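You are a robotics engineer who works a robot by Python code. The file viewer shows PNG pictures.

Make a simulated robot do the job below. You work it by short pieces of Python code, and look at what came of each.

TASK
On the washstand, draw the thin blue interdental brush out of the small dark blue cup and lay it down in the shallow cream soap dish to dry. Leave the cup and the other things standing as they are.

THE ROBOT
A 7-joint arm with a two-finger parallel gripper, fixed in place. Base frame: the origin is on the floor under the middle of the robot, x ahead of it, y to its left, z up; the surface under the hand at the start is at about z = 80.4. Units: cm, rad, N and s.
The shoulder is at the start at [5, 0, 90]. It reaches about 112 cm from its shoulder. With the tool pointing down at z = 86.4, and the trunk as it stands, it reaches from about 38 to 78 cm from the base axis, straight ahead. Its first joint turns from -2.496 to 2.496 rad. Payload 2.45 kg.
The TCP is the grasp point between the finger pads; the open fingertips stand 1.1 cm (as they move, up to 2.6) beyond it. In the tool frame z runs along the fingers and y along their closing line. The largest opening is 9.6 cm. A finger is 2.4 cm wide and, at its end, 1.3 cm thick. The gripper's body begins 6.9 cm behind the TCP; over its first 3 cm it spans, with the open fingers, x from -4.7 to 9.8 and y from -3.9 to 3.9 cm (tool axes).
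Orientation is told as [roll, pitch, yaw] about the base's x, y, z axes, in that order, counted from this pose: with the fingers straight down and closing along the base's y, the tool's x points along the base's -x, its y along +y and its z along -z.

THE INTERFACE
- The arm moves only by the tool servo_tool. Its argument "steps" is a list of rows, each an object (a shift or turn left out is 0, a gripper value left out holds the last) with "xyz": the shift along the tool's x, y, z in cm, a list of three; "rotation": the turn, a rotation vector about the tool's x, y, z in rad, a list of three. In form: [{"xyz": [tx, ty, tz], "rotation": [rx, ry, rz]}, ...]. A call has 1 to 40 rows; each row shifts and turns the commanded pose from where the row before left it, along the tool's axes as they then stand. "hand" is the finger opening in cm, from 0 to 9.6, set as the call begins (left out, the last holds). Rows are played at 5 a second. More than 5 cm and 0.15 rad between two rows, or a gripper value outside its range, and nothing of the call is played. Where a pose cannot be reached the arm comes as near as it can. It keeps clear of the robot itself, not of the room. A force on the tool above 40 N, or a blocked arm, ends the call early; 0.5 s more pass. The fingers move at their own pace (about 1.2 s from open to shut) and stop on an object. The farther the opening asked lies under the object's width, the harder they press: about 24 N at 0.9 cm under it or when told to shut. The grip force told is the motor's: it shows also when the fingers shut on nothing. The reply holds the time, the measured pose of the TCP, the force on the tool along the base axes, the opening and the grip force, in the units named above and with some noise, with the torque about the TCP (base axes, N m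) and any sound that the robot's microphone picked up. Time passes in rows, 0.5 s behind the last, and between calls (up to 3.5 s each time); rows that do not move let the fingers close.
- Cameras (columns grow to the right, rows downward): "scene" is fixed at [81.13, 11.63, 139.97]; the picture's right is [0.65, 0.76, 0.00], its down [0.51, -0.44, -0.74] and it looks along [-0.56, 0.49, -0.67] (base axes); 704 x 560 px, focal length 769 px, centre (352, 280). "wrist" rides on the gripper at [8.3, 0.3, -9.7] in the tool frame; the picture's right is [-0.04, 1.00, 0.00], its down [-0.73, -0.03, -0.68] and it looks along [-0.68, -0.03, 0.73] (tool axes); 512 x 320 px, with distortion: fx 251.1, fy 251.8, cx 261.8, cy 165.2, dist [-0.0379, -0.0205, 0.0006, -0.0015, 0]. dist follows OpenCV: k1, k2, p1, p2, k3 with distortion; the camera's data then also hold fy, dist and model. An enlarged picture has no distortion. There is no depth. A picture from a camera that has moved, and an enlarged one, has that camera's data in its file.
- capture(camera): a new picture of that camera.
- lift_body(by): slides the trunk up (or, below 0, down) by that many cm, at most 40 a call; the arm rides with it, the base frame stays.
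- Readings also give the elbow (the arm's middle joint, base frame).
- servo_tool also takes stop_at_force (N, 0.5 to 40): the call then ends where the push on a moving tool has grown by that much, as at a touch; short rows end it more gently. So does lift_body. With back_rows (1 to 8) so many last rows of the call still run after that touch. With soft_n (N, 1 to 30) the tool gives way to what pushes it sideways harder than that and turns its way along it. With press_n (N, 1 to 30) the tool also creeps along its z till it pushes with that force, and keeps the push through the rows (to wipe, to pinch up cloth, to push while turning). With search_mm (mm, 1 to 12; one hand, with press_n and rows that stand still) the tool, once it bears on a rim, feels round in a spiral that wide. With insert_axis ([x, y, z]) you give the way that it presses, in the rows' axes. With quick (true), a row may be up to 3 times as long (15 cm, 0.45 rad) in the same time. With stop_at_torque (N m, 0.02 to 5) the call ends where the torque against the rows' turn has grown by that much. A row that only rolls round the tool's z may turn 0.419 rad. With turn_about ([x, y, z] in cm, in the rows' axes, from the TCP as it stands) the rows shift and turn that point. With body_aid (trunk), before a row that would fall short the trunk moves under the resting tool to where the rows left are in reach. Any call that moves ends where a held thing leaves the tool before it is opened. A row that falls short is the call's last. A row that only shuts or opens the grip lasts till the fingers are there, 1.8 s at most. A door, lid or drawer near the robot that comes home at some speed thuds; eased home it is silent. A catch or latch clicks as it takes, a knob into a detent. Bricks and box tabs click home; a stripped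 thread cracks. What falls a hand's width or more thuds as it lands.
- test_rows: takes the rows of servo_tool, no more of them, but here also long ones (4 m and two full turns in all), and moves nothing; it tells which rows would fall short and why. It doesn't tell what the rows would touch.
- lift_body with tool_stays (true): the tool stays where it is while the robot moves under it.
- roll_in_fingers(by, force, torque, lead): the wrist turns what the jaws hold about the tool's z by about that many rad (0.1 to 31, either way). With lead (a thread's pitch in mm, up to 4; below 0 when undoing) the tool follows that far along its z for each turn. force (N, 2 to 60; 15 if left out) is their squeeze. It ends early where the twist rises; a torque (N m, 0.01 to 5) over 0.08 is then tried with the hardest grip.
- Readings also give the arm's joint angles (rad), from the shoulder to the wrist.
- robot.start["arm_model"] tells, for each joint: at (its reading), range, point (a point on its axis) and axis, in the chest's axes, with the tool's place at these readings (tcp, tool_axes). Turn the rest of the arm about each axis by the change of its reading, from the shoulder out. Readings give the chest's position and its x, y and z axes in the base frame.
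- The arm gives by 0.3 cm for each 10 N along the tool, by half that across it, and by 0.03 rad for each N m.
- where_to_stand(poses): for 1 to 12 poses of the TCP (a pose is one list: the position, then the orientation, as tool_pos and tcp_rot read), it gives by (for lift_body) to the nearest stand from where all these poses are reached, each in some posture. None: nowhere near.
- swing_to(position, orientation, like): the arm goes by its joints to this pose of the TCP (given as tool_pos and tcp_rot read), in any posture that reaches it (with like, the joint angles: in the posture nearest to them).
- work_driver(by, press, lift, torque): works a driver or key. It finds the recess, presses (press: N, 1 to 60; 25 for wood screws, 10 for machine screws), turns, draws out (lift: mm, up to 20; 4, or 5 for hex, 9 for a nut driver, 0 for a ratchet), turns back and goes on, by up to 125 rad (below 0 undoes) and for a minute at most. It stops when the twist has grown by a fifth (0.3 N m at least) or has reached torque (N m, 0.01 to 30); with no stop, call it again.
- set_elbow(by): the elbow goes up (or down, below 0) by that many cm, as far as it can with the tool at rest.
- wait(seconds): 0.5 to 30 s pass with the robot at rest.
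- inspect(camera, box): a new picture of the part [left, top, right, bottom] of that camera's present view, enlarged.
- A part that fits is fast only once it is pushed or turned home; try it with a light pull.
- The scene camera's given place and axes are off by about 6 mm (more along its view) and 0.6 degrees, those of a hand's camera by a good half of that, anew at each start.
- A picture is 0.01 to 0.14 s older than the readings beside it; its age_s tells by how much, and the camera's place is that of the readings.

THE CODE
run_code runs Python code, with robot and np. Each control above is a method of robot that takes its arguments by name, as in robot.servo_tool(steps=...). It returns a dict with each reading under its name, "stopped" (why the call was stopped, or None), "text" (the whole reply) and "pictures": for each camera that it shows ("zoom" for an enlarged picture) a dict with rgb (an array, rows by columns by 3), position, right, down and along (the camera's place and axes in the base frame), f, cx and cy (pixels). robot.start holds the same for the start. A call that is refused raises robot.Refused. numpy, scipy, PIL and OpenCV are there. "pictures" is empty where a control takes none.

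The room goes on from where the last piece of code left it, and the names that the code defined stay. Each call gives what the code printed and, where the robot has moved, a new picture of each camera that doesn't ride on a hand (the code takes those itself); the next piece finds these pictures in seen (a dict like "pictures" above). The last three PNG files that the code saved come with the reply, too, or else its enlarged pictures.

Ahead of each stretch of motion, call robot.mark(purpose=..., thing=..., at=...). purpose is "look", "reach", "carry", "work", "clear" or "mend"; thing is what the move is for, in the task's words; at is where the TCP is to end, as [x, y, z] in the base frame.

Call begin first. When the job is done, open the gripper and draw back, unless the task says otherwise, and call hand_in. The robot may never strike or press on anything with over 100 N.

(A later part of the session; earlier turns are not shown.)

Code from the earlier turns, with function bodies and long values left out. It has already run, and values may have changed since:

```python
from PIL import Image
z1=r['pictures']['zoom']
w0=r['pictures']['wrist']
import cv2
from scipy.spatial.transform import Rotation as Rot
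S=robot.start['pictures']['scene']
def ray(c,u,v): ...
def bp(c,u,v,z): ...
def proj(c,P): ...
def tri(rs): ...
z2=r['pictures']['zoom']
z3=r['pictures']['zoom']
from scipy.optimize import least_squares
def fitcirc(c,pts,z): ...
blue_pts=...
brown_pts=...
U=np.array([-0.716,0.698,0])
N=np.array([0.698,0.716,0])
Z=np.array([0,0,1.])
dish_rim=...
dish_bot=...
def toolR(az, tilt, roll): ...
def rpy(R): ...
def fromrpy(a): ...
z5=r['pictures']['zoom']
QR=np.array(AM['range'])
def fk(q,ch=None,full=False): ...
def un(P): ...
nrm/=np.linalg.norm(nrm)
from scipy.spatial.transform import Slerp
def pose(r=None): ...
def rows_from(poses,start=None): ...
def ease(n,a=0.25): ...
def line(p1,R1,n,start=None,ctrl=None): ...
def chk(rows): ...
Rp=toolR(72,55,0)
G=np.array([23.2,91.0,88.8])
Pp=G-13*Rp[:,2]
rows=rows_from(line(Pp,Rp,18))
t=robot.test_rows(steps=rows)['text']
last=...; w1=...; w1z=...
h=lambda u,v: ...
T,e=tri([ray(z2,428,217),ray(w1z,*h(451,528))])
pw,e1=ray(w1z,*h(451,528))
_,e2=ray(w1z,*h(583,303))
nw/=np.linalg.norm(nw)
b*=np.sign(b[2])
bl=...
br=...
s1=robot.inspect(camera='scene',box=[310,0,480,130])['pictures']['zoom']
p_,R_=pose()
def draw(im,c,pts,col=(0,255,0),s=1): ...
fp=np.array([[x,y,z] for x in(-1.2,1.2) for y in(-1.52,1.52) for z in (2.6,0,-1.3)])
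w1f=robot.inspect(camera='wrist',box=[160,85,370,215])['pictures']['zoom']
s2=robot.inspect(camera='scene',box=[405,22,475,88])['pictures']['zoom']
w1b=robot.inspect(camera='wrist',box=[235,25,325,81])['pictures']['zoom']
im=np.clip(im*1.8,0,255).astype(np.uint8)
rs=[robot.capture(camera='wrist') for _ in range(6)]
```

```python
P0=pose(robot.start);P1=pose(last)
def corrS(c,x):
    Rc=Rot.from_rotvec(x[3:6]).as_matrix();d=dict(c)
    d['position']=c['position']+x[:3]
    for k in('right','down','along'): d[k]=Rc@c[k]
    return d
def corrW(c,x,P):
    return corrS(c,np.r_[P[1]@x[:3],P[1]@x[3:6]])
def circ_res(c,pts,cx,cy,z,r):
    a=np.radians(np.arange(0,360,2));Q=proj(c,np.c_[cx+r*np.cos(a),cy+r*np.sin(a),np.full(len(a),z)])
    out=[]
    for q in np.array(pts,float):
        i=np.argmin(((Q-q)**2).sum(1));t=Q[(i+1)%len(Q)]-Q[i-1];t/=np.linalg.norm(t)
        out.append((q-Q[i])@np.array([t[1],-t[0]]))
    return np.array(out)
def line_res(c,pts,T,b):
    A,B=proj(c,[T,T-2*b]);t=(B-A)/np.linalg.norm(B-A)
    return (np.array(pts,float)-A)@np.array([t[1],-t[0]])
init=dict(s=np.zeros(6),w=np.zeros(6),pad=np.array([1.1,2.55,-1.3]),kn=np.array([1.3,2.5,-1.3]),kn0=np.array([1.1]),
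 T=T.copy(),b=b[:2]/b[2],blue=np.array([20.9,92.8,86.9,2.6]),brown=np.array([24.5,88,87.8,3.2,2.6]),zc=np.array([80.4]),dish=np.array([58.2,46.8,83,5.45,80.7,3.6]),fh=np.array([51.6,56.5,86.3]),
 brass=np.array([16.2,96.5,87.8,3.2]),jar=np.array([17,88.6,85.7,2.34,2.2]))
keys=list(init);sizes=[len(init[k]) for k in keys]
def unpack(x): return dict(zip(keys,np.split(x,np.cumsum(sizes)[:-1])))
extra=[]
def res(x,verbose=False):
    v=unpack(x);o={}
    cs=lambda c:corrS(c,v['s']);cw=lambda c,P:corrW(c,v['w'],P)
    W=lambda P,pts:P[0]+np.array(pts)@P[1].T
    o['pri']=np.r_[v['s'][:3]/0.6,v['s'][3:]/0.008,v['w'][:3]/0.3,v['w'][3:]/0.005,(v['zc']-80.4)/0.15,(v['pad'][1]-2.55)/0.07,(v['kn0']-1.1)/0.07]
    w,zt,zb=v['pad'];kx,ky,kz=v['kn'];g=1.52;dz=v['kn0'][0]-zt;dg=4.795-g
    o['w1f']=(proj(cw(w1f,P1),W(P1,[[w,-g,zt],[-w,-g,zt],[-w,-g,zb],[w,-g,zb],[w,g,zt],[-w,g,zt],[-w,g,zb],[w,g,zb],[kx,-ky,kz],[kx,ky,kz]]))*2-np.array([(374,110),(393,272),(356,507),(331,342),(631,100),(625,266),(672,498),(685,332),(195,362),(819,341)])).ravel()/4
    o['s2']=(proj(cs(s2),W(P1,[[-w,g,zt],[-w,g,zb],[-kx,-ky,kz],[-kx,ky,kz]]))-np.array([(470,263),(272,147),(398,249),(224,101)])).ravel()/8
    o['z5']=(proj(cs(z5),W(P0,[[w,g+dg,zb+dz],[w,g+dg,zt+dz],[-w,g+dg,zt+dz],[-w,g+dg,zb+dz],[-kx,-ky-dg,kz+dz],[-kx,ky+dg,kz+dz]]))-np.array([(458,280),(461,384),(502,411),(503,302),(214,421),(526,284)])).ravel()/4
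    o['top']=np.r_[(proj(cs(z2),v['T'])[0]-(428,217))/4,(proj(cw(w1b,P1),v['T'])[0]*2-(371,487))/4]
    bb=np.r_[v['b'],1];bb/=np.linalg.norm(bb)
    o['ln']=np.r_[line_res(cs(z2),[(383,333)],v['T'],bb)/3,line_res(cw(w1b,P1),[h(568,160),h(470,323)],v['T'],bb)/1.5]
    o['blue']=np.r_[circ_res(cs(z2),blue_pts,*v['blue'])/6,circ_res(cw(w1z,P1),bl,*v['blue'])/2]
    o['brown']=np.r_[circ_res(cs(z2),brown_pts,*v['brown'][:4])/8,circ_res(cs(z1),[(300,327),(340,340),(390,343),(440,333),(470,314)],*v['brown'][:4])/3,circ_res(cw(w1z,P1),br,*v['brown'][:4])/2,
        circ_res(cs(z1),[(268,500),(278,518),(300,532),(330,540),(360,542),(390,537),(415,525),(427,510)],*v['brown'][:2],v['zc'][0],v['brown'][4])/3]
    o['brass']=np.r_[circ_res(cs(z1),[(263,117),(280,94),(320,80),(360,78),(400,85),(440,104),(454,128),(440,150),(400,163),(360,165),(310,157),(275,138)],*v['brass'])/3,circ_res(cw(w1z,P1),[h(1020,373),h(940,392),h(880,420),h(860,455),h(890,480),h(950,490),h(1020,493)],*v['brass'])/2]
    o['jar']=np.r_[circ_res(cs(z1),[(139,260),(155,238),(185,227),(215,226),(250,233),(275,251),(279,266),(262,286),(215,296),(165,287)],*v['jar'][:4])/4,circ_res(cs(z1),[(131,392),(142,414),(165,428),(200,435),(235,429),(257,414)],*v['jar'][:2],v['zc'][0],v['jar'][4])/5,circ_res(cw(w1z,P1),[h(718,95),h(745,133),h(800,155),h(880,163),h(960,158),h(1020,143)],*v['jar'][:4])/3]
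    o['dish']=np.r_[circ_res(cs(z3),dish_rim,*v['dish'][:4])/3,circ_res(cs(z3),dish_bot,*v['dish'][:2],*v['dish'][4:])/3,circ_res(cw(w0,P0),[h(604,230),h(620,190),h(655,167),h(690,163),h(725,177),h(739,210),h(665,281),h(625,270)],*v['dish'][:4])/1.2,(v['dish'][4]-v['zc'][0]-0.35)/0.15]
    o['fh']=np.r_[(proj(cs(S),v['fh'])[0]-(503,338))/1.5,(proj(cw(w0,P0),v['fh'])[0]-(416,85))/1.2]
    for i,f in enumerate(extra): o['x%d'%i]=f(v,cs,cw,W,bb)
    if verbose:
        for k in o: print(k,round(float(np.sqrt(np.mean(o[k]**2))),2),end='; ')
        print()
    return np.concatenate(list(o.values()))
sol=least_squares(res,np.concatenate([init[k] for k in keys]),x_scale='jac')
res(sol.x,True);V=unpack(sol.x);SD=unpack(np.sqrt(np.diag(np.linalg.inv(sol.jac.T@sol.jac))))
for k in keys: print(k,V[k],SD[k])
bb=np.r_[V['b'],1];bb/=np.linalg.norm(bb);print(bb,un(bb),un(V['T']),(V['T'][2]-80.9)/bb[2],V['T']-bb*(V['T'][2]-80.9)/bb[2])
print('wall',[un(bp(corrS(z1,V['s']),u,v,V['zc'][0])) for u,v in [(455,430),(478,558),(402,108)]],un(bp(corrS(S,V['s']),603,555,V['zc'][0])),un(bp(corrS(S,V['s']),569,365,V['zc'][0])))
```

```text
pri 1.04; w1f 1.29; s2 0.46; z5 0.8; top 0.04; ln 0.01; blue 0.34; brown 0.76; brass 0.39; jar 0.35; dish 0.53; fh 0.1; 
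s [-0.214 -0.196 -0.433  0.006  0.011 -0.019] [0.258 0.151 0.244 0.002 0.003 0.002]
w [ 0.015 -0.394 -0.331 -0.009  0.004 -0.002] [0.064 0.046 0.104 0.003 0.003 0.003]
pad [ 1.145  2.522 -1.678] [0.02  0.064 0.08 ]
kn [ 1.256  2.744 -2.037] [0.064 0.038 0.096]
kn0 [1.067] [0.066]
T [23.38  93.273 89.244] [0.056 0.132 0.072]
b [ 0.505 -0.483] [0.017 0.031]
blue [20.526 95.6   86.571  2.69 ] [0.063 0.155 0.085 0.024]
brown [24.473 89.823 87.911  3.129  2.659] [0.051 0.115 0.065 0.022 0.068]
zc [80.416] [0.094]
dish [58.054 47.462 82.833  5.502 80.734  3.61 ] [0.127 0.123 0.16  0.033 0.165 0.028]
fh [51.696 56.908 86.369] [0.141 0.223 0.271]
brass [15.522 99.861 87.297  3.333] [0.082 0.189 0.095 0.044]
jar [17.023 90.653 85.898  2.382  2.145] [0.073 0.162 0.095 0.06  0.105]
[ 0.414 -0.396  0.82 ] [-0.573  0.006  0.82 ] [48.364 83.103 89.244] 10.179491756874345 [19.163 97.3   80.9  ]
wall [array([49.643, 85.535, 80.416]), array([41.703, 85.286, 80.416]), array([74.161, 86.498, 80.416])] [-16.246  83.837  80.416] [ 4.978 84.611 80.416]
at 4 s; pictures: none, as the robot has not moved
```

```python
def rbox(P,c,hs,r):
    q=np.abs(P-c)-(np.array(hs)-r)
    return np.linalg.norm(np.maximum(q,0),axis=1)+np.minimum(q.max(1),0)-r
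def hand_sdf(P,op):
    g=op/2;Q=P.copy();Q[:,1]=np.abs(Q[:,1])
    d=[rbox(Q,[0,g+0.7,0.42],[1.2,0.6,2.15],0.3),rbox(Q,[0,g+0.15,0.42],[1.15,0.15,2.13],0.05)]
    rr=np.hypot(Q[:,1]-g-1.22,Q[:,2]+2.04)-0.75;ax=np.abs(Q[:,0])-1.28
    d.append(np.hypot(np.maximum(rr,0),np.maximum(ax,0))+np.minimum(np.maximum(rr,ax),0))
    d.append(rbox(Q,[0,2.0,-4.7],[1.2,1.0,2.4],0.3))
    d.append(rbox(Q,[-0.6,0,-10],[4.1,3.9,3.1],0.6))
    d.append(rbox(Q,[8.9,0,-10.6],[2.0,1.8,2.0],0.6))
    d.append(rbox(Q,[0,0,-18],[4.6,4.6,6],3))
    return np.min(d,0)
def obstacles(V):
    a=np.radians(np.arange(0,360,3));o={}
    for k in('brown','blue','brass','jar'):
        cx,cy,z,r=V[k][:4]
        o[k]=np.vstack([np.c_[cx+(r-dr)*np.cos(a),cy+(r-dr)*np.sin(a),np.full(len(a),z-dz)] for dr,dz in[(0,0),(0.28,0),(0.03,0.5),(0.07,1.0)]])
    uu,zz=np.meshgrid(np.arange(30,56,0.5),np.arange(86,104,0.5));uu=uu.ravel();zz=zz.ravel()
    o['wall']=np.outer(uu,U)+np.outer(85.45+0.03*(uu-48),N)+np.outer(zz,Z)
    return o
OB=obstacles(V)
def clear(p,R,op): return {k:round(float(hand_sdf((o-p)@R,op).min()),2) for k,o in OB.items()}
def ik(p,R,qs,ch=None):
    def f(q):
        a,Ra=fk(q,ch);return np.r_[a-p,20*Rot.from_matrix(Ra@R.T).as_rotvec(),0.02*(q-qs)]
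    s=least_squares(f,np.clip(qs,QR[:,0]+1e-3,QR[:,1]-1e-3),bounds=(QR[:,0],QR[:,1]));return s.x,np.linalg.norm(s.fun[:6])
Tt=V['T']
def overlap(p,R,T=None,b_=None):
    T=Tt if T is None else T;b_=bb if b_ is None else b_
    s=np.arange(0,4,0.02);Q=(T-np.outer(s,b_)-p)@R
    return 0.02*np.sum((np.abs(Q[:,0])<1.15)&(Q[:,2]<2.55))
qn=np.array(last['joint angles'])
for az in [50,65,80,95,105,115]:
  for tilt in [52,58,65,72]:
    Rz=toolR(az,tilt,0);bt=Rz.T@bb
    roll=np.degrees(np.arctan2(-bt[1],-bt[0]));R=toolR(az,tilt,roll);bt=R.T@bb
    best=None
    for xe in np.arange(-0.6,1.16,0.25).tolist()+[1.4,1.7,2.0]:
        ex=np.array([min(xe,1.15),0,2.55-max(0,xe-1.15)])  # where the axis leaves the pad
        p=Tt-0.8*bb-R@ex
        c=clear(p,R,1.2);m=min(c.values())
        if best is None or m>best[0]: best=(m,xe,c,p)
    q,e=ik(best[3],R,qn)
    print(az,tilt,round(roll),'ang',round(np.degrees(np.arccos(-bt[2]))),best[0],round(best[1],2),best[2],'ik',round(e,2))
```

```text
50 52 43 ang 58 0.02 1.15 {'brown': 0.02, 'blue': 1.97, 'brass': 5.7, 'jar': 4.32, 'wall': 0.71} ik 10.52
50 58 40 ang 62 -0.0 1.15 {'brown': -0.0, 'blue': 1.97, 'brass': 5.66, 'jar': 4.2, 'wall': 0.94} ik 9.99
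50 65 38 ang 68 -0.04 1.15 {'brown': -0.04, 'blue': 1.97, 'brass': 5.61, 'jar': 3.87, 'wall': 1.23} ik 9.6
50 72 37 ang 73 -0.08 1.15 {'brown': -0.08, 'blue': 1.97, 'brass': 5.58, 'jar': 3.53, 'wall': 1.55} ik 9.48
65 52 46 ang 50 -0.05 1.15 {'brown': -0.05, 'blue': 1.97, 'brass': 5.66, 'jar': 4.71, 'wall': 0.69} ik 9.22
65 58 42 ang 54 -0.09 1.15 {'brown': -0.09, 'blue': 1.98, 'brass': 5.63, 'jar': 4.67, 'wall': 0.94} ik 8.49
65 65 39 ang 59 -0.13 1.15 {'brown': -0.13, 'blue': 1.98, 'brass': 5.61, 'jar': 4.52, 'wall': 1.15} ik 7.88
65 72 37 ang 65 -0.18 1.15 {'brown': -0.18, 'blue': 1.98, 'brass': 5.6, 'jar': 4.25, 'wall': 1.23} ik 7.57
80 52 47 ang 41 -0.17 1.15 {'brown': -0.17, 'blue': 1.98, 'brass': 5.63, 'jar': 5.03, 'wall': 0.59} ik 8.95
80 58 42 ang 45 -0.2 1.15 {'brown': -0.2, 'blue': 1.98, 'brass': 5.63, 'jar': 5.05, 'wall': 0.59} ik 8.14
80 65 38 ang 51 -0.19 1.15 {'brown': -0.19, 'blue': 1.99, 'brass': 5.63, 'jar': 4.89, 'wall': 0.63} ik 7.4
80 72 35 ang 56 -0.16 1.15 {'brown': -0.16, 'blue': 1.99, 'brass': 5.65, 'jar': 4.67, 'wall': 0.66} ik 6.94
95 52 45 ang 32 -0.18 1.15 {'brown': -0.18, 'blue': 1.99, 'brass': 5.63, 'jar': 5.02, 'wall': 0.09} ik 9.8
95 58 39 ang 37 -0.13 1.15 {'brown': -0.13, 'blue': 2.0, 'brass': 5.66, 'jar': 4.9, 'wall': 0.17} ik 9.08
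95 65 34 ang 43 -0.04 1.15 {'brown': -0.04, 'blue': 2.0, 'brass': 5.7, 'jar': 4.75, 'wall': 0.16} ik 8.47
95 72 30 ang 49 -0.01 1.15 {'brown': -0.01, 'blue': 2.01, 'brass': 5.76, 'jar': 4.62, 'wall': 0.23} ik 8.16
105 52 41 ang 27 -0.09 1.15 {'brown': 0.01, 'blue': 2.0, 'brass': 5.66, 'jar': 4.85, 'wall': -0.09} ik 10.87
105 58 34 ang 32 -0.08 0.9 {'brown': -0.08, 'blue': 1.86, 'brass': 5.68, 'jar': 4.45, 'wall': 0.1} ik 10.13
105 65 29 ang 38 0.03 1.15 {'brown': 0.21, 'blue': 2.02, 'brass': 5.8, 'jar': 4.54, 'wall': 0.03} ik 9.76
105 72 25 ang 44 0.1 1.15 {'brown': 0.22, 'blue': 2.03, 'brass': 5.87, 'jar': 4.43, 'wall': 0.1} ik 9.88
115 52 33 ang 22 -0.56 -0.6 {'brown': -0.56, 'blue': 1.45, 'brass': 5.75, 'jar': 3.06, 'wall': -0.25} ik 11.49
115 58 27 ang 28 -0.44 0.15 {'brown': -0.44, 'blue': 1.55, 'brass': 5.85, 'jar': 3.55, 'wall': -0.37} ik 11.53
115 65 22 ang 34 -0.18 0.4 {'brown': -0.18, 'blue': 1.58, 'brass': 5.94, 'jar': 3.65, 'wall': -0.11} ik 11.34
115 72 19 ang 40 0.11 0.9 {'brown': 0.27, 'blue': 1.86, 'brass': 6.01, 'jar': 4.01, 'wall': 0.11} ik 11.33
at 4 s; pictures: none, as the robot has not moved
```

```python
print(fk(qn,full=True),pose())
def reach(p,R):
    return robot.test_rows(steps=rows_from([(p,R)]))['text']
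for az in [46,55,65,78]:
  for tilt in [55,62,70,78]:
    R=toolR(az,tilt,12);p=np.array([21.0,95.4,89.5])-1.8*R[:,2]
    print(az,tilt,round(ik(p,R,qn)[1],2),reach(p,R)[:170])
```

```text
(array([24.941, 69.841, 92.767]), array([[-0.176, -0.951,  0.254],
       [-0.545,  0.309,  0.779],
       [-0.819, -0.002, -0.573]]), array([[  5.02 ,   0.09 ,  90.07 ],
       [  7.023,   2.75 , 112.06 ],
       [ 13.808,  11.299, 120.722],
       [ 11.104,  37.603, 122.035],
       [ 12.297,  43.71 , 118.885],
       [ 19.566,  53.353, 104.891],
       [ 21.084,  58.031, 101.454]])) (array([19.89, 80.93, 96.43]), array([[-0.174, -0.951,  0.254],
       [-0.544,  0.308,  0.781],
       [-0.821, -0.003, -0.571]]))
46 55 12.68 would fall short: row 1 (row 1: the arm can't take that pose from this posture; short by 3.5 cm and 0.14 rad; no clear posture reaches the last pose from here; it does wi
46 62 12.35 would fall short: row 1 (row 1: the arm can't take that pose from this posture; short by 2.7 cm and 0.105 rad; no clear posture reaches the last pose from here; it does w
46 70 12.25 would fall short: row 1 (row 1: the arm can't take that pose from this posture; short by 2.0 cm and 0.087 rad; no clear posture reaches the last pose from here; it does w
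46 78 12.46 would fall short: row 1 (row 1: the arm can't take that pose from this posture; short by 1.6 cm and 0.07 rad; no clear posture reaches the last pose from here; it does wi
55 55 11.55 would fall short: row 1 (row 1: the arm can't take that pose from this posture; short by 2.2 cm and 0.07 rad; no clear posture reaches the last pose from here; it does wi
55 62 11.1 would fall short: row 1 (row 1: the arm can't take that pose from this posture; short by 1.0 cm and 0.035 rad; no clear posture reaches the last pose from here; it does w
55 70 10.9 every row is in reach
55 78 11.08 every row is in reach
65 55 10.61 would fall short: row 1 (row 1: the arm can't take that pose from this posture; short by 0.7 cm and 0.017 rad; no clear posture reaches the last pose from here; it does w
65 62 10.02 every row is in reach
65 70 9.68 every row is in reach
65 78 9.74 every row is in reach
78 55 10.02 every row is in reach
78 62 9.32 every row is in reach
78 70 8.84 every row is in reach
78 78 8.74 every row is in reach
at 4 s; pictures: scene
```

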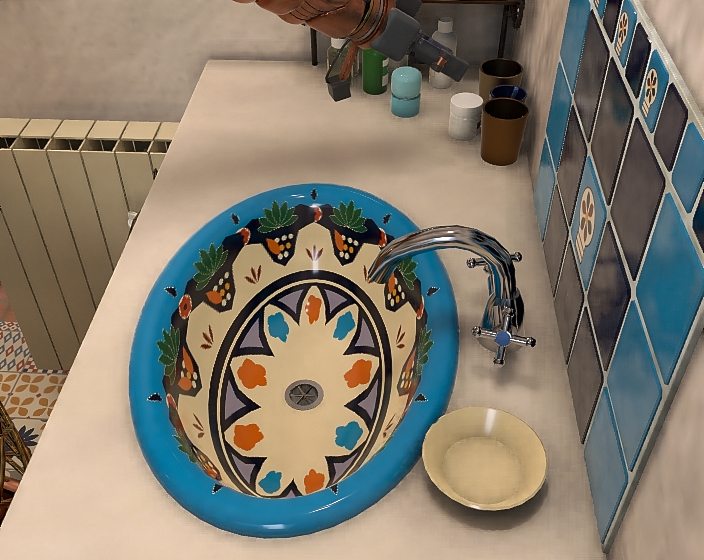

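```python
def ztip(op): return 2.6-(6.8-np.sqrt(6.8**2-(op/2+1.22-1.7)**2))
print([round(ztip(o),2) for o in(0.5,3,6,7,9.6)])
def hand_sdf(P,op):
    g=op/2;dz=ztip(op)-2.55;Q=P.copy();Q[:,1]=np.abs(Q[:,1])
    d=[rbox(Q,[0,g+0.7,0.42+dz],[1.2,0.6,2.15],0.3),rbox(Q,[0,g+0.15,0.42+dz],[1.15,0.15,2.13],0.05)]
    for s in np.linspace(0,1,10):
        ky=(g+1.22)*(1-s)+1.7*s;kz=(-2.04+dz)*(1-s)-8.8*s
        rr=np.hypot(Q[:,1]-ky,Q[:,2]-kz)-0.78;ax=np.abs(Q[:,0])-1.28
        d.append(np.hypot(np.maximum(rr,0),np.maximum(ax,0))+np.minimum(np.maximum(rr,ax),0))
    d.append(rbox(Q,[-0.6,0,-10],[4.1,3.9,3.1],0.6))
    d.append(rbox(Q,[8.9,0,-10.6],[2.2,2.0,2.2],0.6))
    d.append(rbox(Q,[0,0,-18],[4.6,4.6,6],3))
    return np.min(d,0)
teal=bp(corrS(s1,V['s']),398,452,80.4);print('teal',un(teal))
a=np.radians(np.arange(0,360,10))
OB['teal']=np.vstack([np.c_[teal[0]+2.4*np.cos(a),teal[1]+2.4*np.sin(a),np.full(len(a),z)] for z in range(81,88)])
OB['jar']=np.vstack([OB['jar']]+[np.c_[V['jar'][0]+2.4*np.cos(a),V['jar'][1]+2.4*np.sin(a),np.full(len(a),z)] for z in range(81,86)])
def design(az,tilt,roll,xin=0.9,zin=0.8,gap=0.4):
    R=toolR(az,tilt,roll);B=Tt-9.8*bb
    yc=B@R[:,1]-0.4;ytop=Tt@R[:,1]-yc;op=2*(-ytop+0.3+gap)
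    p=Tt-R@np.array([1.15-xin,ytop,ztip(op)-zin])
    return p,R,op
for az,tilt,roll in [(63,65,12),(63,65,16),(63,65,20),(60,68,16),(66,68,16),(72,66,16)]:
    p,R,op=design(az,tilt,roll)
    print(az,tilt,roll,p,round(op,2),clear(p,R,op),clear(p,R,3)['wall'],clear(p,R,0.5),reach(p,R)[:90],'|',reach(p+[0,0,8],R)[:90])
```

```text
[np.float64(2.6), np.float64(2.52), np.float64(2.12), np.float64(1.89), np.float64(1.05)]
teal [58.201 68.336 80.4  ]
63 65 12 [20.285 94.598 90.419] 8.38 {'brown': -0.08, 'blue': 2.04, 'brass': 2.32, 'jar': 3.62, 'wall': 0.73, 'teal': 4.02} 0.47 {'brown': 1.9, 'blue': 1.79, 'brass': 2.2, 'jar': 3.62, 'wall': 0.67, 'teal': 4.02} every row is in reach | every row is in reach
63 65 16 [20.699 94.105 90.628] 7.3 {'brown': -0.16, 'blue': 1.97, 'brass': 2.51, 'jar': 3.94, 'wall': 0.73, 'teal': 3.96} 0.56 {'brown': 1.8, 'blue': 1.77, 'brass': 2.84, 'jar': 3.94, 'wall': 0.75, 'teal': 3.96} every row is in reach | every row is in reach
63 65 20 [21.127 93.622 90.739] 6.19 {'brown': -0.23, 'blue': 1.9, 'brass': 2.86, 'jar': 4.2, 'wall': 0.76, 'teal': 3.91} 0.68 {'brown': 1.51, 'blue': 1.74, 'brass': 3.44, 'jar': 4.2, 'wall': 0.8, 'teal': 3.91} every row is in reach | every row is in reach
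60 68 16 [20.723 94.16  90.6  ] 7.25 {'brown': -0.16, 'blue': 1.99, 'brass': 2.56, 'jar': 3.42, 'wall': 0.83, 'teal': 3.23} 0.57 {'brown': 1.71, 'blue': 1.8, 'brass': 2.94, 'jar': 3.42, 'wall': 0.71, 'teal': 3.23} every row is in reach | every row is in reach
66 68 16 [20.712 93.782 90.593] 7.05 {'brown': -0.14, 'blue': 1.96, 'brass': 2.56, 'jar': 3.91, 'wall': 0.69, 'teal': 4.77} 0.64 {'brown': 1.6, 'blue': 1.8, 'brass': 2.96, 'jar': 3.91, 'wall': 0.92, 'teal': 4.77} every row is in reach | every row is in reach
72 66 16 [20.769 93.454 90.608] 6.83 {'brown': -0.15, 'blue': 1.93, 'brass': 2.59, 'jar': 4.65, 'wall': 0.49, 'teal': 6.45} 0.7 {'brown': 1.54, 'blue': 1.76, 'brass': 3.04, 'jar': 4.05, 'wall': 1.07, 'teal': 6.45} every row is in reach | every row is in reach
at 4 s; pictures: scene
```

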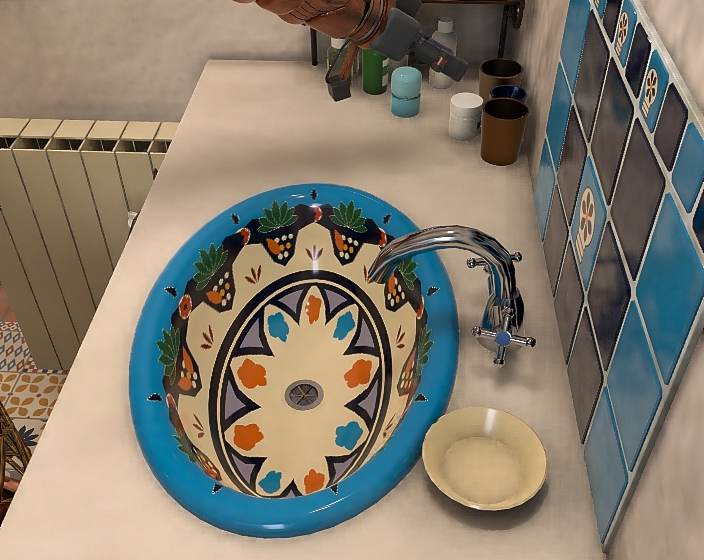

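```python
def straddle(az,tilt,roll,xin=0.6,zin=0.7,gap=0.4,op=3.04):
    R=toolR(az,tilt,roll)
    return Tt-R@np.array([1.15-xin,-op/2+0.3+gap,ztip(op)-zin]),R
for a in [(66,66,0),(66,66,4),(63,66,0),(66,70,0),(70,66,0)]:
    p,R=straddle(*a);print(a,p,clear(p,R,3.04),reach(p,R)[:80])
ps,Rs=straddle(66,66,0)
pa=ps+np.array([0,0,1.3])-0.9*N
path=line(pa,Rs,10,ctrl=pa+np.array([0,0,2.5])-3.5*np.array([0.3,0.95,0]))
print([min(clear(p,R,3.04).values()) for p,R in path])
rows=rows_from(path);print(chk(rows));t=robot.test_rows(steps=rows)['text'];print(t)
if t.startswith('every row') and min(min(clear(p,R,3.04).values()) for p,R in path)>1.1:
    robot.mark(purpose='reach',thing='thin blue interdental brush',at=ps.tolist())
    last=robot.servo_tool(steps=rows);print(last['text']);cmd=(pa,Rs);print(pa,rpy(Rs))
    P2=pose()
    w2=robot.capture(camera='wrist')['pictures']['wrist']
    def up(c,name,g=1.7):
        im=cv2.resize(c['rgb'],(1024,640),interpolation=cv2.INTER_CUBIC); Image.fromarray(np.clip(im*g,0,255).astype(np.uint8)).save(name)
    up(w2,'w2.png',1.3)
    w2z=robot.inspect(camera='wrist',box=[190,20,350,120])['pictures']['zoom'];up(w2z,'w2z.png')
    s3=robot.inspect(camera='scene',box=[465,48,540,112])['pictures']['zoom']
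    Image.fromarray(np.clip(s3['rgb']*1.6,0,255).astype(np.uint8)).save('s3.png')
```

```text
(66, 66, 0) [22.046 92.292 90.487] {'brown': 0.54, 'blue': 2.15, 'brass': 3.66, 'jar': 3.57, 'wall': 0.52, 'teal': 8.18} every row is in reach
(66, 66, 4) [22.092 92.296 90.538] {'brown': 0.45, 'blue': 2.31, 'brass': 3.69, 'jar': 3.8, 'wall': 0.54, 'teal': 8.18} every row is in reach
(63, 66, 0) [21.996 92.363 90.487] {'brown': 0.54, 'blue': 2.17, 'brass': 3.61, 'jar': 3.63, 'wall': 0.58, 'teal': 7.77} every row is in reach
(66, 70, 0) [22.012 92.216 90.383] {'brown': 0.56, 'blue': 2.19, 'brass': 3.65, 'jar': 3.48, 'wall': 0.59, 'teal': 7.9} every row is in reach
(70, 66, 0) [22.118 92.201 90.487] {'brown': 0.54, 'blue': 2.12, 'brass': 3.73, 'jar': 3.49, 'wall': 0.46, 'teal': 8.76} every row is in reach
[7.82, 6.9, 5.61, 4.67, 4.09, 3.68, 2.98, 2.08, 1.57, 1.42]
(np.float64(1.8614501639017), np.float64(0.028475955038400003))
every row is in reach
clock: 7.0
tool_pos: [21.44, 91.61, 91.82]
tcp_rot: [0.01, -1.146, 1.142]
ft_force: [0.1, -0.3, -0.2]
moment: [0.0, 0.02, 0.0]
gripper_width: 3.04
grip_force: 0.1
joint angles: [-0.902, 0.565, -0.401, -0.016, -0.969, 0.222, 1.011]
elbow: [13.74, 47.55, 104.14]
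joints allow a turn about the tool's z of: [2.269, -4.538]
trunk travel left (down, up): [-56.0, 8.0]
chest position: [0.02, 0.13, 98.56]
chest axes: [[1.0, 0.0001, 0.0], [-0.0001, 1.0, -0.0004], [0.0, 0.0004, 1.0]]
[21.418 91.647 91.787] [ 0.    -1.152  1.152]
at 7 s; pictures: scene, w2.png, w2z.png, s3.png
```

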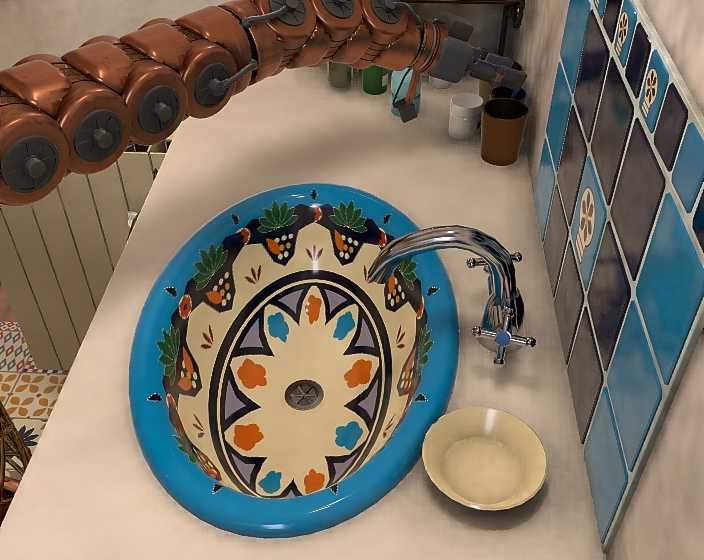

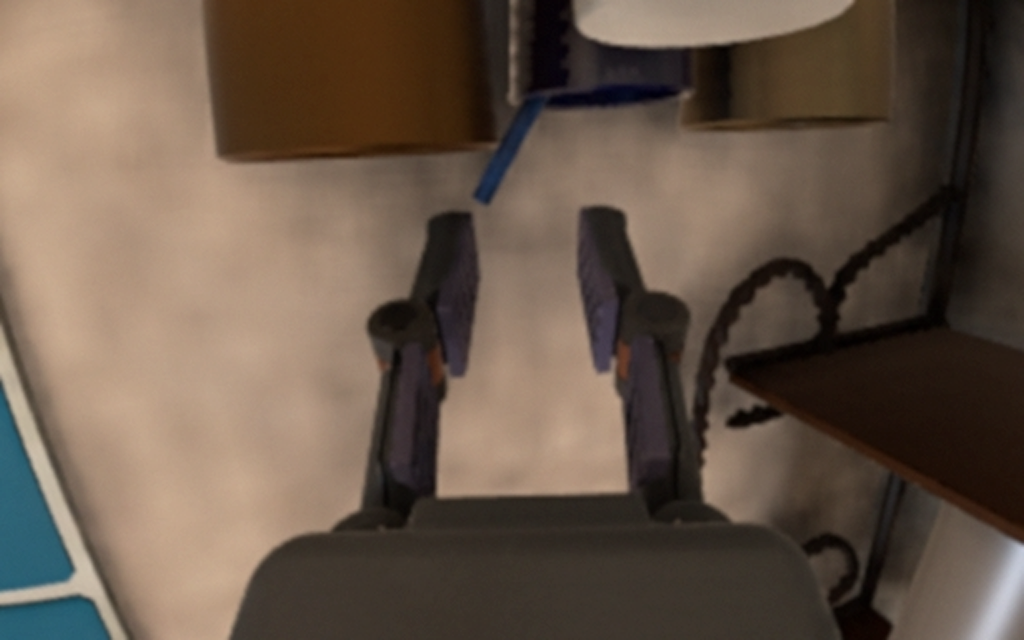

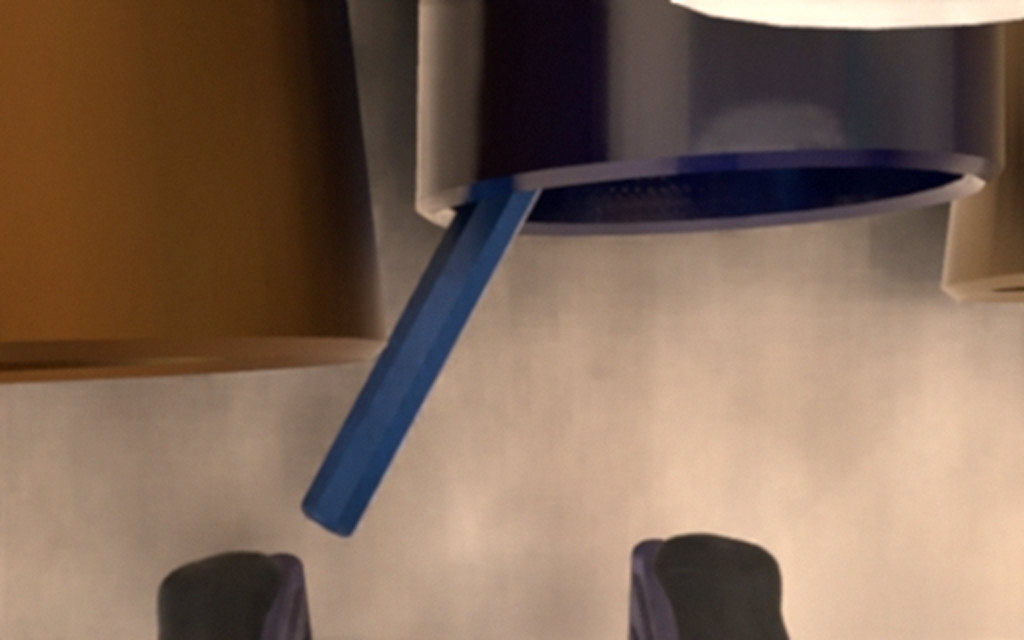

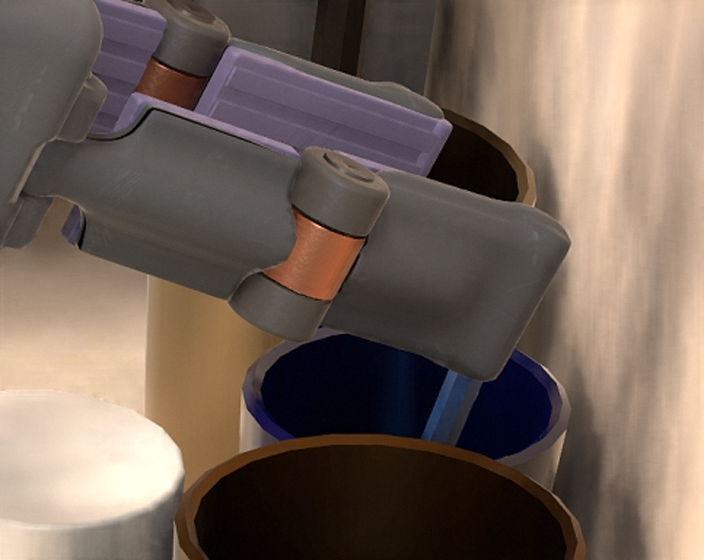

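```python
init=dict(V);init['d2']=np.zeros(6);keys=list(init);sizes=[len(init[k]) for k in keys]
def f2(v,cs,cw,W,bb):
    w,zt,zb=v['pad'];kx,ky,kz=v['kn'];g=1.52
    Rd=Rot.from_rotvec(v['d2'][3:]).as_matrix();P=(P2[0]+v['d2'][:3],Rd@P2[1])
    c=cw(w2z,P2);c=corrS(c,np.r_[P[0]+Rd@(c['position']-P2[0])-c['position'],v['d2'][3:]])
    return np.r_[v['d2'][:3]/0.08,v['d2'][3:]/0.004,
      (proj(cs(s3),W(P,[[-w,g,zt],[-w,g,zb],[-kx,-ky,kz],[-kx,ky,kz]]))-np.array([(454,124),(238,52),(347,166),(187,12)])).ravel()/5,
      (proj(c,v['T'])[0]*2-(328,522))/4,line_res(c,[h(497,205),h(410,370)],v['T'],bb)/1.5,
      circ_res(c,[h(*x) for x in[(416,210),(480,182),(600,163),(750,152),(900,149),(985,157),(1003,170),(940,205),(800,224),(650,233),(540,234)]],*v['blue'])/2,
      circ_res(c,[h(*x) for x in[(386,345),(200,339),(20,342),(20,381),(200,374),(330,364)]],*v['brown'][:4])/2,
      (proj(c,W(P,[[w,-g,zt],[w,g,zt]]))*2-np.array([(303,555),(633,541)])).ravel()/4]
extra[:]=[f2]
sol=least_squares(res,np.concatenate([init[k] for k in keys]),x_scale='jac')
res(sol.x,True);V=unpack(sol.x);SD=unpack(np.sqrt(np.diag(np.linalg.inv(sol.jac.T@sol.jac))))
for k in keys: print(k,V[k],SD[k])
bb=np.r_[V['b'],1];bb/=np.linalg.norm(bb);Tt=V['T'];print(bb,un(bb),un(Tt))
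print('wall',[un(bp(corrS(z1,V['s']),u,v,V['zc'][0])) for u,v in [(455,430),(478,558),(402,108)]])
print('blue',un(V['blue'][:3]),'brown',un(V['brown'][:3]))
print('top in tool',P2[1].T@(Tt-P2[0]-V['d2'][:3]))
for s in [3,3.3,8.5,9,9.5,10]:
    X=Tt-s*bb;print(s,un(X),np.linalg.norm(X[:2]-V['blue'][:2]))
print('shelf corner',un(tri([ray(corrW(w1,V['w'],P1),341,138),ray(corrW(w2,V['w'],P2),365,186)])[0]))
```

```text
pri 1.01; w1f 1.68; s2 0.37; z5 0.77; top 0.26; ln 0.62; blue 0.4; brown 0.74; brass 0.41; jar 0.36; dish 0.57; fh 0.16; x0 0.92; 
s [-0.117 -0.194 -0.236  0.003  0.011 -0.018] [0.245 0.136 0.235 0.002 0.003 0.002]
w [ 0.004 -0.373 -0.499 -0.006  0.006 -0.001] [0.05  0.041 0.092 0.002 0.002 0.003]
pad [ 1.188  2.53  -1.822] [0.017 0.063 0.075]
kn [ 1.212  2.765 -2.13 ] [0.041 0.031 0.08 ]
kn0 [1.072] [0.066]
T [23.406 93.12  89.308] [0.05  0.101 0.056]
b [ 0.494 -0.468] [0.016 0.027]
blue [20.533 95.477 86.612  2.678] [0.049 0.104 0.06  0.019]
brown [24.489 89.71  87.955  3.134  2.65 ] [0.045 0.087 0.053 0.02  0.067]
zc [80.443] [0.086]
dish [58.06  47.401 82.853  5.51  80.749  3.615] [0.116 0.112 0.15  0.032 0.155 0.027]
fh [51.689 56.858 86.379] [0.135 0.214 0.266]
brass [15.557 99.704 87.339  3.332] [0.076 0.154 0.077 0.044]
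jar [17.039 90.519 85.944  2.382  2.133] [0.07  0.139 0.082 0.06  0.104]
d2 [-0.021  0.018 -0.001 -0.004  0.002  0.001] [0.04  0.059 0.036 0.003 0.003 0.004]
[ 0.408 -0.387  0.827] [-0.562  0.008  0.827] [48.24  83.011 89.308]
wall [array([49.553, 85.447, 80.443]), array([41.625, 85.206, 80.443]), array([74.018, 86.384, 80.443])]
blue [51.941 82.694 86.612] brown [45.083 81.325 87.955]
top in tool [ 1.388 -1.217  3.012]
3 [49.926 82.987 86.828] 2.035623396255933
3.3 [50.095 82.984 86.58 ] 1.8684551338700253
8.5 [53.019 82.942 82.28 ] 1.1069254710800567
9 [53.3   82.938 81.867] 1.3816319206037173
9.5 [53.582 82.934 81.453] 1.6585192281196943
10 [53.863 82.93  81.04 ] 1.9366522136307036
shelf corner [58.225 83.512 96.64 ]
at 7 s; pictures: none, as the robot has not moved
```

```python
keep={k:OB[k] for k in('teal','jar')};OB=obstacles(V);OB.update(keep)
OB['wall']=OB['wall']-0.08*N
near={k:OB[k][np.linalg.norm(OB[k]-Tt,axis=1)<(7.5 if k=='brown' else 5)] for k in('brown','wall')}
def gR(az,tilt,phi):
    bt=toolR(az,tilt,0).T@(-np.sin(np.radians(phi))*U+np.cos(np.radians(phi))*Z)
    roll=np.degrees(np.arctan2(-bt[1],-bt[0]));return toolR(az,tilt,roll),roll
def gpose(az,tilt,phi,xin,zin,gap=0.1,op=1.3):
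    R,_=gR(az,tilt,phi);return Tt-R@np.array([1.15-xin,-op/2+0.28+gap,2.55-zin]),R
def rob(p,R): return min(overlap(p+R@np.array(d),R) for d in[(-.1,0,0),(0,0,-.12)])
for phi in [27]:
 for az in [55,60,66,80,95,105]:
  for tilt in [62,68,74]:
    best=None
    for zin in np.arange(0.3,1.31,0.1):
      for xin in np.arange(1.2,0.25,-0.05):
        p,R=gpose(az,tilt,phi,xin,zin)
        if hand_sdf((near['brown']-p)@R,1.3).min()>=0.2:
            if hand_sdf((near['wall']-p)@R,1.3).min()>=0.3:
                s=rob(p,R)
                if best is None or s>best[0]: best=(s,xin,zin,p,R)
            break
    if best: print(phi,az,tilt,round(gR(az,tilt,phi)[1]),np.round(best[:3],2),round(overlap(*best[3:]),2),clear(*best[3:],1.3),reach(*best[3:])[:22])
```

```text
27 55 62 31 [0.46 0.5  0.4 ] 0.58 {'brown': 0.23, 'blue': 2.25, 'brass': 5.42, 'jar': 4.73, 'wall': 1.01, 'teal': 2.85} every row is in reach
27 55 68 29 [0.48 0.55 0.3 ] 0.62 {'brown': 0.23, 'blue': 2.25, 'brass': 5.39, 'jar': 4.45, 'wall': 1.32, 'teal': 2.93} every row is in reach
27 55 74 28 [0.44 0.5  0.3 ] 0.54 {'brown': 0.24, 'blue': 2.31, 'brass': 5.42, 'jar': 3.84, 'wall': 1.42, 'teal': 3.09} every row is in reach
27 60 62 31 [0.48 0.5  0.4 ] 0.6 {'brown': 0.2, 'blue': 2.24, 'brass': 5.39, 'jar': 4.84, 'wall': 1.05, 'teal': 4.06} every row is in reach
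27 60 68 29 [0.42 0.55 0.3 ] 0.62 {'brown': 0.2, 'blue': 2.25, 'brass': 5.38, 'jar': 4.62, 'wall': 1.24, 'teal': 4.16} every row is in reach
27 60 74 28 [0.44 0.5  0.3 ] 0.54 {'brown': 0.22, 'blue': 2.31, 'brass': 5.41, 'jar': 4.18, 'wall': 1.27, 'teal': 4.28} every row is in reach
27 66 62 31 [0.44 0.45 0.4 ] 0.56 {'brown': 0.22, 'blue': 2.28, 'brass': 5.41, 'jar': 5.03, 'wall': 0.89, 'teal': 5.62} every row is in reach
27 66 68 29 [0.42 0.45 0.4 ] 0.52 {'brown': 0.21, 'blue': 2.3, 'brass': 5.42, 'jar': 4.87, 'wall': 0.92, 'teal': 5.73} every row is in reach
27 66 74 28 [0.46 0.5  0.3 ] 0.56 {'brown': 0.21, 'blue': 2.3, 'brass': 5.42, 'jar': 4.59, 'wall': 1.08, 'teal': 5.81} every row is in reach
27 80 62 29 [0.44 0.45 0.4 ] 0.62 {'brown': 0.24, 'blue': 2.27, 'brass': 5.44, 'jar': 4.92, 'wall': 0.52, 'teal': 9.41} every row is in reach
27 80 68 27 [0.48 0.5  0.4 ] 0.64 {'brown': 0.21, 'blue': 2.24, 'brass': 5.43, 'jar': 4.77, 'wall': 0.58, 'teal': 9.53} every row is in reach
27 80 74 26 [0.48 0.5  0.4 ] 0.6 {'brown': 0.22, 'blue': 2.25, 'brass': 5.45, 'jar': 4.63, 'wall': 0.63, 'teal': 9.55} every row is in reach
27 95 62 25 [0.24 0.6  0.3 ] 0.4 {'brown': 0.22, 'blue': 2.24, 'brass': 5.64, 'jar': 4.44, 'wall': 0.38, 'teal': 13.22} every row is in reach
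27 95 68 23 [0.42 0.6  0.4 ] 0.58 {'brown': 0.24, 'blue': 2.16, 'brass': 5.58, 'jar': 4.37, 'wall': 0.35, 'teal': 13.04} every row is in reach
27 95 74 21 [0.62 0.65 0.5 ] 0.8 {'brown': 0.24, 'blue': 2.07, 'brass': 5.51, 'jar': 4.28, 'wall': 0.36, 'teal': 12.86} every row is in reach
27 105 62 21 [0.36 0.75 0.4 ] 0.5 {'brown': 0.21, 'blue': 2.08, 'brass': 5.77, 'jar': 4.05, 'wall': 0.35, 'teal': 13.28} every row is in reach
27 105 68 19 [0.52 0.8  0.5 ] 0.68 {'brown': 0.21, 'blue': 1.95, 'brass': 5.69, 'jar': 3.94, 'wall': 0.34, 'teal': 13.23} every row is in reach
27 105 74 17 [0.7 0.8 0.6] 0.88 {'brown': 0.23, 'blue': 1.89, 'brass': 5.6, 'jar': 3.91, 'wall': 0.32, 'teal': 13.22} every row is in reach
at 7 s; pictures: scene
```

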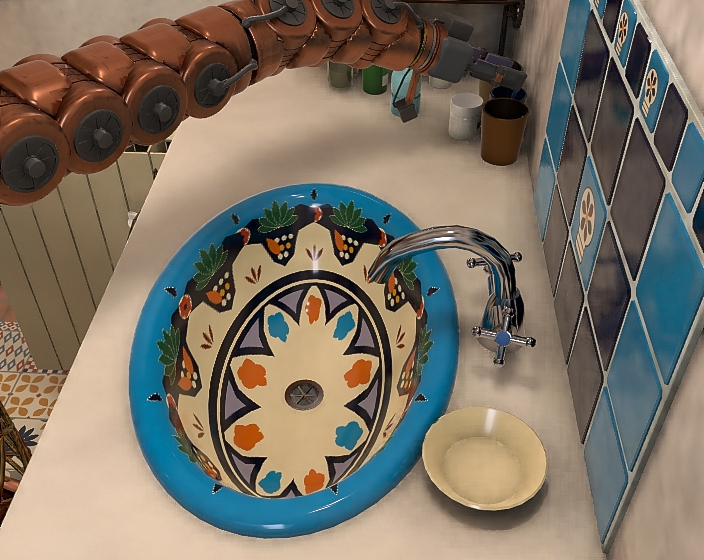

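```python
L0=9.9
def after_close(p,R):
    B=Tt-L0*bb;hd=np.r_[bb[:2],0];hd/=np.linalg.norm(hd)
    for th in np.radians(np.arange(36,0,-0.1)):
        b2=np.sin(th)*hd+np.cos(th)*Z;T2=B+L0*b2
        if (T2-0.4*b2-p)@R[:,1]>=0: break
    ba=b2-(b2@R[:,1])*R[:,1];ba/=np.linalg.norm(ba)
    return T2,b2,ba,np.degrees(th)
for az,tilt,phi,xin,zin in [(58,63,20,0.6,0.55),(58,65,20,0.6,0.55),(60,63,20,0.6,0.55),(58,63,18,0.65,0.55),(58,63,20,0.55,0.7),(60,63,23,0.5,0.6)]:
    p,R=gpose(az,tilt,phi,xin,zin,gap=0.17,op=3.04)
    T2,b2,ba,th=after_close(p,R)
    X=T2-0.4*b2;Xr=X-ba*(X[2]-86.6)/ba[2]
    print(az,tilt,phi,'y',un(R[:,1]),clear(p,R,3.04),'th',round(th,1),'ov',overlap(p,R,T2,ba),R.T@(T2-p),'rim r',round(np.linalg.norm(Xr[:2]-V['blue'][:2]),2),'ang',round(np.degrees(np.arccos(-ba@R[:,2]))))
    print('   ',reach(p,R)[:100],'|',reach(p+8*ba,R)[:100],'|',reach(p+8*Z,R)[:100])
```

```text
58 63 20 y [ 0.939 -0.026  0.342] {'brown': 0.22, 'blue': 2.21, 'brass': 4.11, 'jar': 4.79, 'wall': 1.05, 'teal': 3.89} th 28.2 ov 0.9 [ 0.367 -0.05   1.913] rim r 1.6 ang 61
    every row is in reach | every row is in reach | every row is in reach
58 65 20 y [ 0.939 -0.041  0.342] {'brown': 0.21, 'blue': 2.21, 'brass': 4.11, 'jar': 4.72, 'wall': 1.06, 'teal': 3.95} th 28.2 ov 0.9 [ 0.357 -0.05   1.932] rim r 1.6 ang 62
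    every row is in reach | every row is in reach | every row is in reach
60 63 20 y [ 0.938 -0.059  0.341] {'brown': 0.2, 'blue': 2.2, 'brass': 4.1, 'jar': 4.83, 'wall': 0.99, 'teal': 4.4} th 28.2 ov 0.9400000000000001 [ 0.351 -0.051  1.94 ] rim r 1.6 ang 60
    every row is in reach | every row is in reach | every row is in reach
58 63 18 y [ 0.95  -0.046  0.309] {'brown': 0.22, 'blue': 2.19, 'brass': 3.97, 'jar': 4.77, 'wall': 1.05, 'teal': 4.24} th 28.2 ov 1.02 [ 0.276 -0.058  1.913] rim r 1.71 ang 61
    every row is in reach | every row is in reach | every row is in reach
58 63 20 y [ 0.939 -0.026  0.342] {'brown': 0.15, 'blue': 2.19, 'brass': 4.09, 'jar': 4.8, 'wall': 0.9, 'teal': 3.88} th 28.2 ov 0.86 [ 0.417 -0.05   1.763] rim r 1.6 ang 61
    every row is in reach | every row is in reach | every row is in reach
60 63 23 y [ 0.92  -0.029  0.391] {'brown': 0.18, 'blue': 2.24, 'brass': 4.32, 'jar': 4.89, 'wall': 0.94, 'teal': 3.92} th 28.1 ov 0.74 [ 0.512 -0.023  1.889] rim r 1.41 ang 60
    every row is in reach | every row is in reach | every row is in reach
at 7 s; pictures: scene
```

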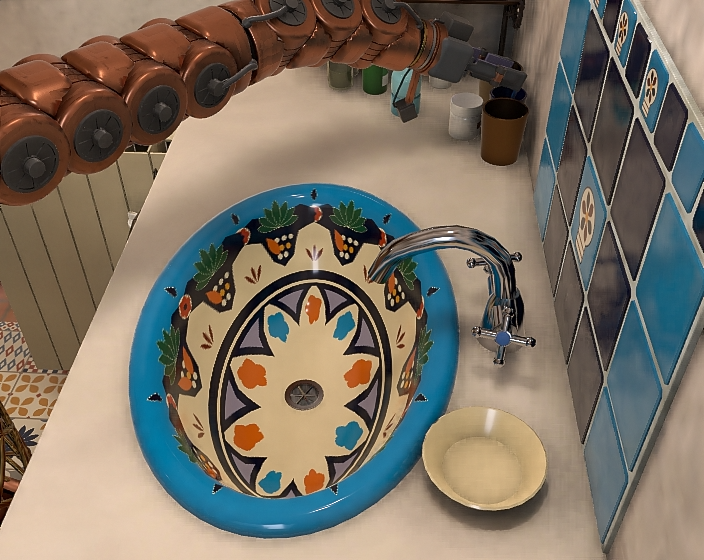

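```python
pg,Rg=gpose(58,64,20,0.6,0.55,gap=0.2,op=3.04)
p0_,R0_=pose()
tip=np.array([1.15,-1.52,2.55])
a0=p0_+R0_@tip;a1=pg+Rg@tip
sl=Slerp([0,1],Rot.from_matrix([R0_,Rg]));n=10
sr=np.r_[ease(8),1,1];path=[]
c=a1+np.array([0,0,1.1])-0.6*U
for s,t in zip(ease(n),sr):
    R=sl(min(t,1)).as_matrix();a=(1-s)**2*a0+2*s*(1-s)*c+s*s*a1;path.append((a-R@tip,R))
BR=Tt-np.outer(np.arange(0.1,3,0.1),bb)
cl=[(min(clear(p,R,3.04).values()),round(float(hand_sdf((BR-p)@R,3.04).min()-0.28),2)) for p,R in path];print(cl)
rows=rows_from(path);print(chk(rows));t=robot.test_rows(steps=rows)['text'];print(t)
if t.startswith('every row') and np.min(cl)>0.12:
    robot.mark(purpose='reach',thing='thin blue interdental brush',at=pg.tolist())
    last=robot.servo_tool(steps=rows,stop_at_force=5);print(last['text']);print(pg,rpy(Rg))
    P3=pose()
    w3z=robot.inspect(camera='wrist',box=[190,55,350,155])['pictures']['zoom'];up(w3z,'w3z.png')
    s4=robot.inspect(camera='scene',box=[465,58,540,122])['pictures']['zoom']
    Image.fromarray(np.clip(s4['rgb']*1.6,0,255).astype(np.uint8)).save('s4.png')
    print('pred top px',proj(corrW(w3z,V['w'],P3),Tt)*2,'in tool',P3[1].T@(Tt-P3[0]))
```

```text
[(1.32, 0.49), (1.26, 0.48), (1.17, 0.45), (1.12, 0.41), (1.08, 0.35), (0.99, 0.3), (0.72, 0.28), (0.45, 0.26), (0.27, 0.23), (0.21, 0.22)]
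(np.float64(0.25635735272668364), np.float64(0.0773236619435804))
every row is in reach
clock: 9.5
tool_pos: [22.22, 92.45, 91.05]
tcp_rot: [0.671, -0.989, 0.25]
ft_force: [-0.1, 0.3, -0.1]
moment: [0.02, -0.02, 0.01]
gripper_width: 3.04
grip_force: 0.1
joint angles: [-1.168, 0.553, -0.246, -0.01, -0.979, 0.248, 1.491]
elbow: [10.15, 50.05, 104.34]
joints allow a turn about the tool's z of: [1.92, -4.538]
trunk travel left (down, up): [-56.0, 8.0]
chest position: [0.07, 0.09, 98.3]
chest axes: [[1.0, 0.0, 0.0], [0.0, 1.0, -0.0004], [0.0, 0.0004, 1.0]]
[22.025 92.331 90.998] [ 0.662 -0.981  0.259]
pred top px [[345.736 440.787]] in tool [ 0.733 -0.999  1.831]
at 9 s; pictures: scene, w3z.png, s4.png
```

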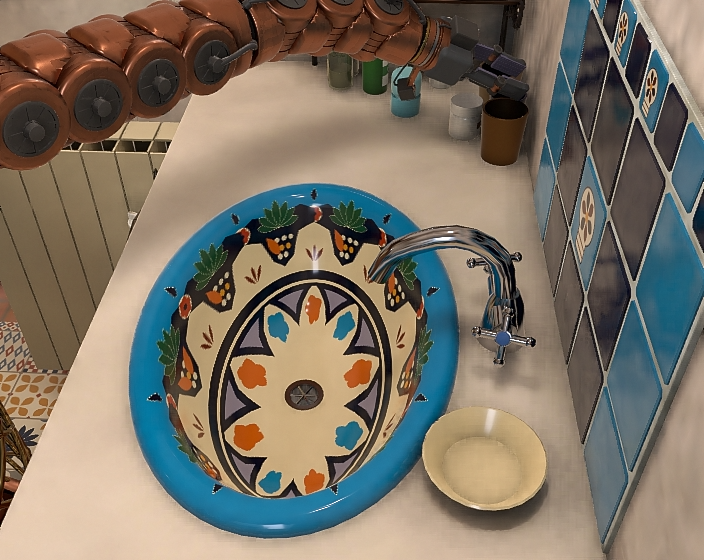

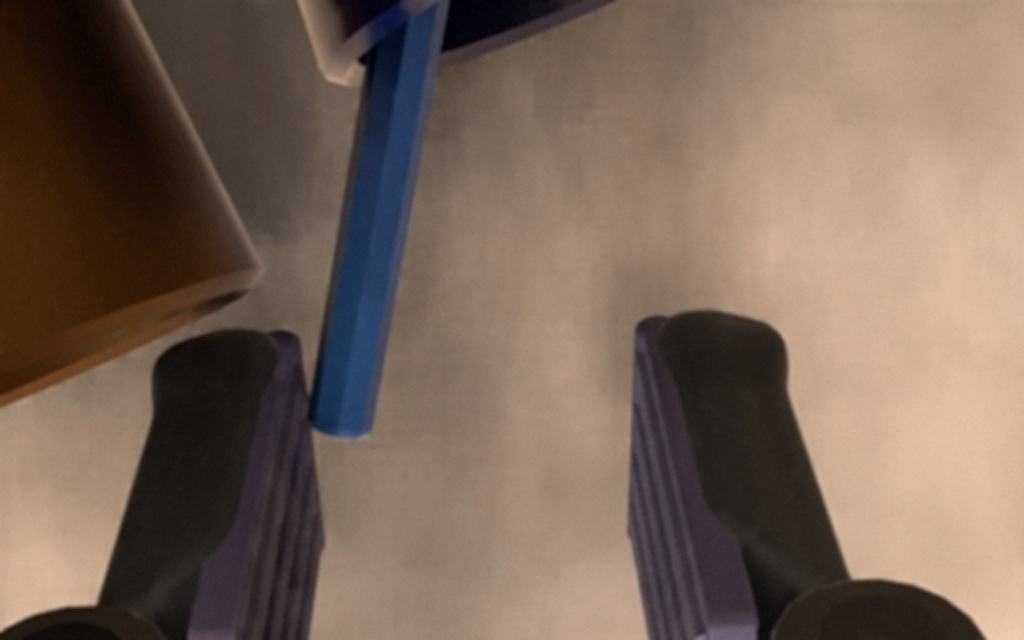

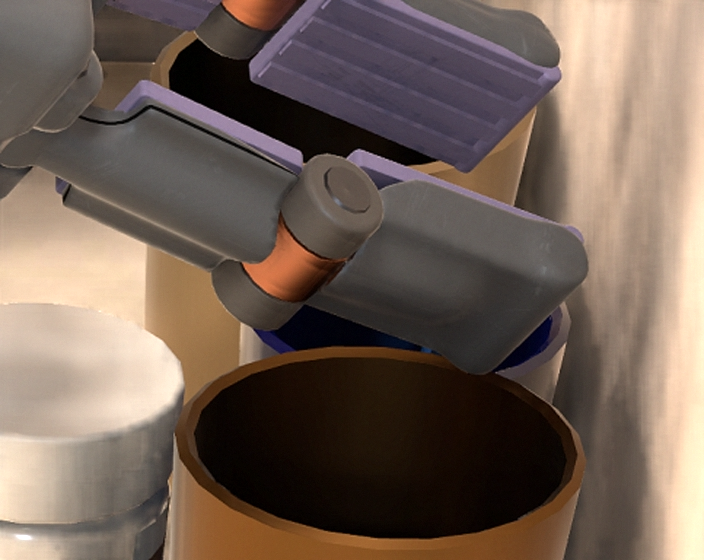

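```python
def fit_pose(Pm,cw_,wobs,cs_,sobs):
    def f(d):
        Rd=Rot.from_rotvec(d[3:]).as_matrix();P=(Pm[0]+d[:3],Rd@Pm[1])
        c=corrW(cw_,V['w'],Pm);c=corrS(c,np.r_[P[0]+Rd@(c['position']-Pm[0])-c['position'],d[3:]])
        return np.r_[d[:3]/0.15,d[3:]/0.004,wobs(c),(proj(corrS(cs_,V['s']),P[0]+np.array(sobs[0])@P[1].T)-np.array(sobs[1])).ravel()/5]
    s=least_squares(f,np.zeros(6));print(s.x,s.fun)
    return Pm[0]+s.x[:3],Rot.from_rotvec(s.x[3:]).as_matrix()@Pm[1]
w,zt,zb=V['pad'];kx,ky,kz=V['kn'];g=1.52
P3f=fit_pose(P3,w3z,lambda c:np.r_[(proj(c,Tt)[0]*2-(342,429))/4,line_res(c,[h(400,70)],Tt,bb)/1.5],s4,([[w,g,zt],[-w,g,zt],[w,g,zb],[-kx,-ky,kz]],[(466,175),(565,74),(247,77),(348,190)]))
print(P3f[1].T@(Tt-P3f[0]),clear(*P3f,3.04))
for d in [(0,0,0),(0.15,0,-0.03),(0.2,0,-0.05),(0.25,0,-0.1)]:
    p=P3f[0]+P3f[1]@np.array(d);R=P3f[1]
    T2,b2,ba,th=after_close(p,R);print(d,clear(p,R,3.04)['brown'],overlap(p,R,T2,ba),R.T@(T2-p))
```

```text
[-0.108 -0.051  0.127  0.002  0.002  0.   ] [-0.721 -0.338  0.846  0.545  0.616  0.048 -1.526 -0.052  1.3    0.743
 -0.774 -0.412  0.436  0.097  1.046 -0.036 -1.062]
[ 0.771 -1.091  1.975] {'brown': 0.36, 'blue': 2.39, 'brass': 4.27, 'jar': 4.75, 'wall': 0.94, 'teal': 3.93}
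(0, 0, 0) 0.36 0.66 [ 0.582 -0.053  1.901]
(0.15, 0, -0.03) 0.26 0.8200000000000001 [ 0.432 -0.053  1.931]
(0.2, 0, -0.05) 0.24 0.88 [ 0.382 -0.053  1.951]
(0.25, 0, -0.1) 0.24 0.9400000000000001 [ 0.332 -0.053  2.001]
at 9 s; pictures: none, as the robot has not moved
```

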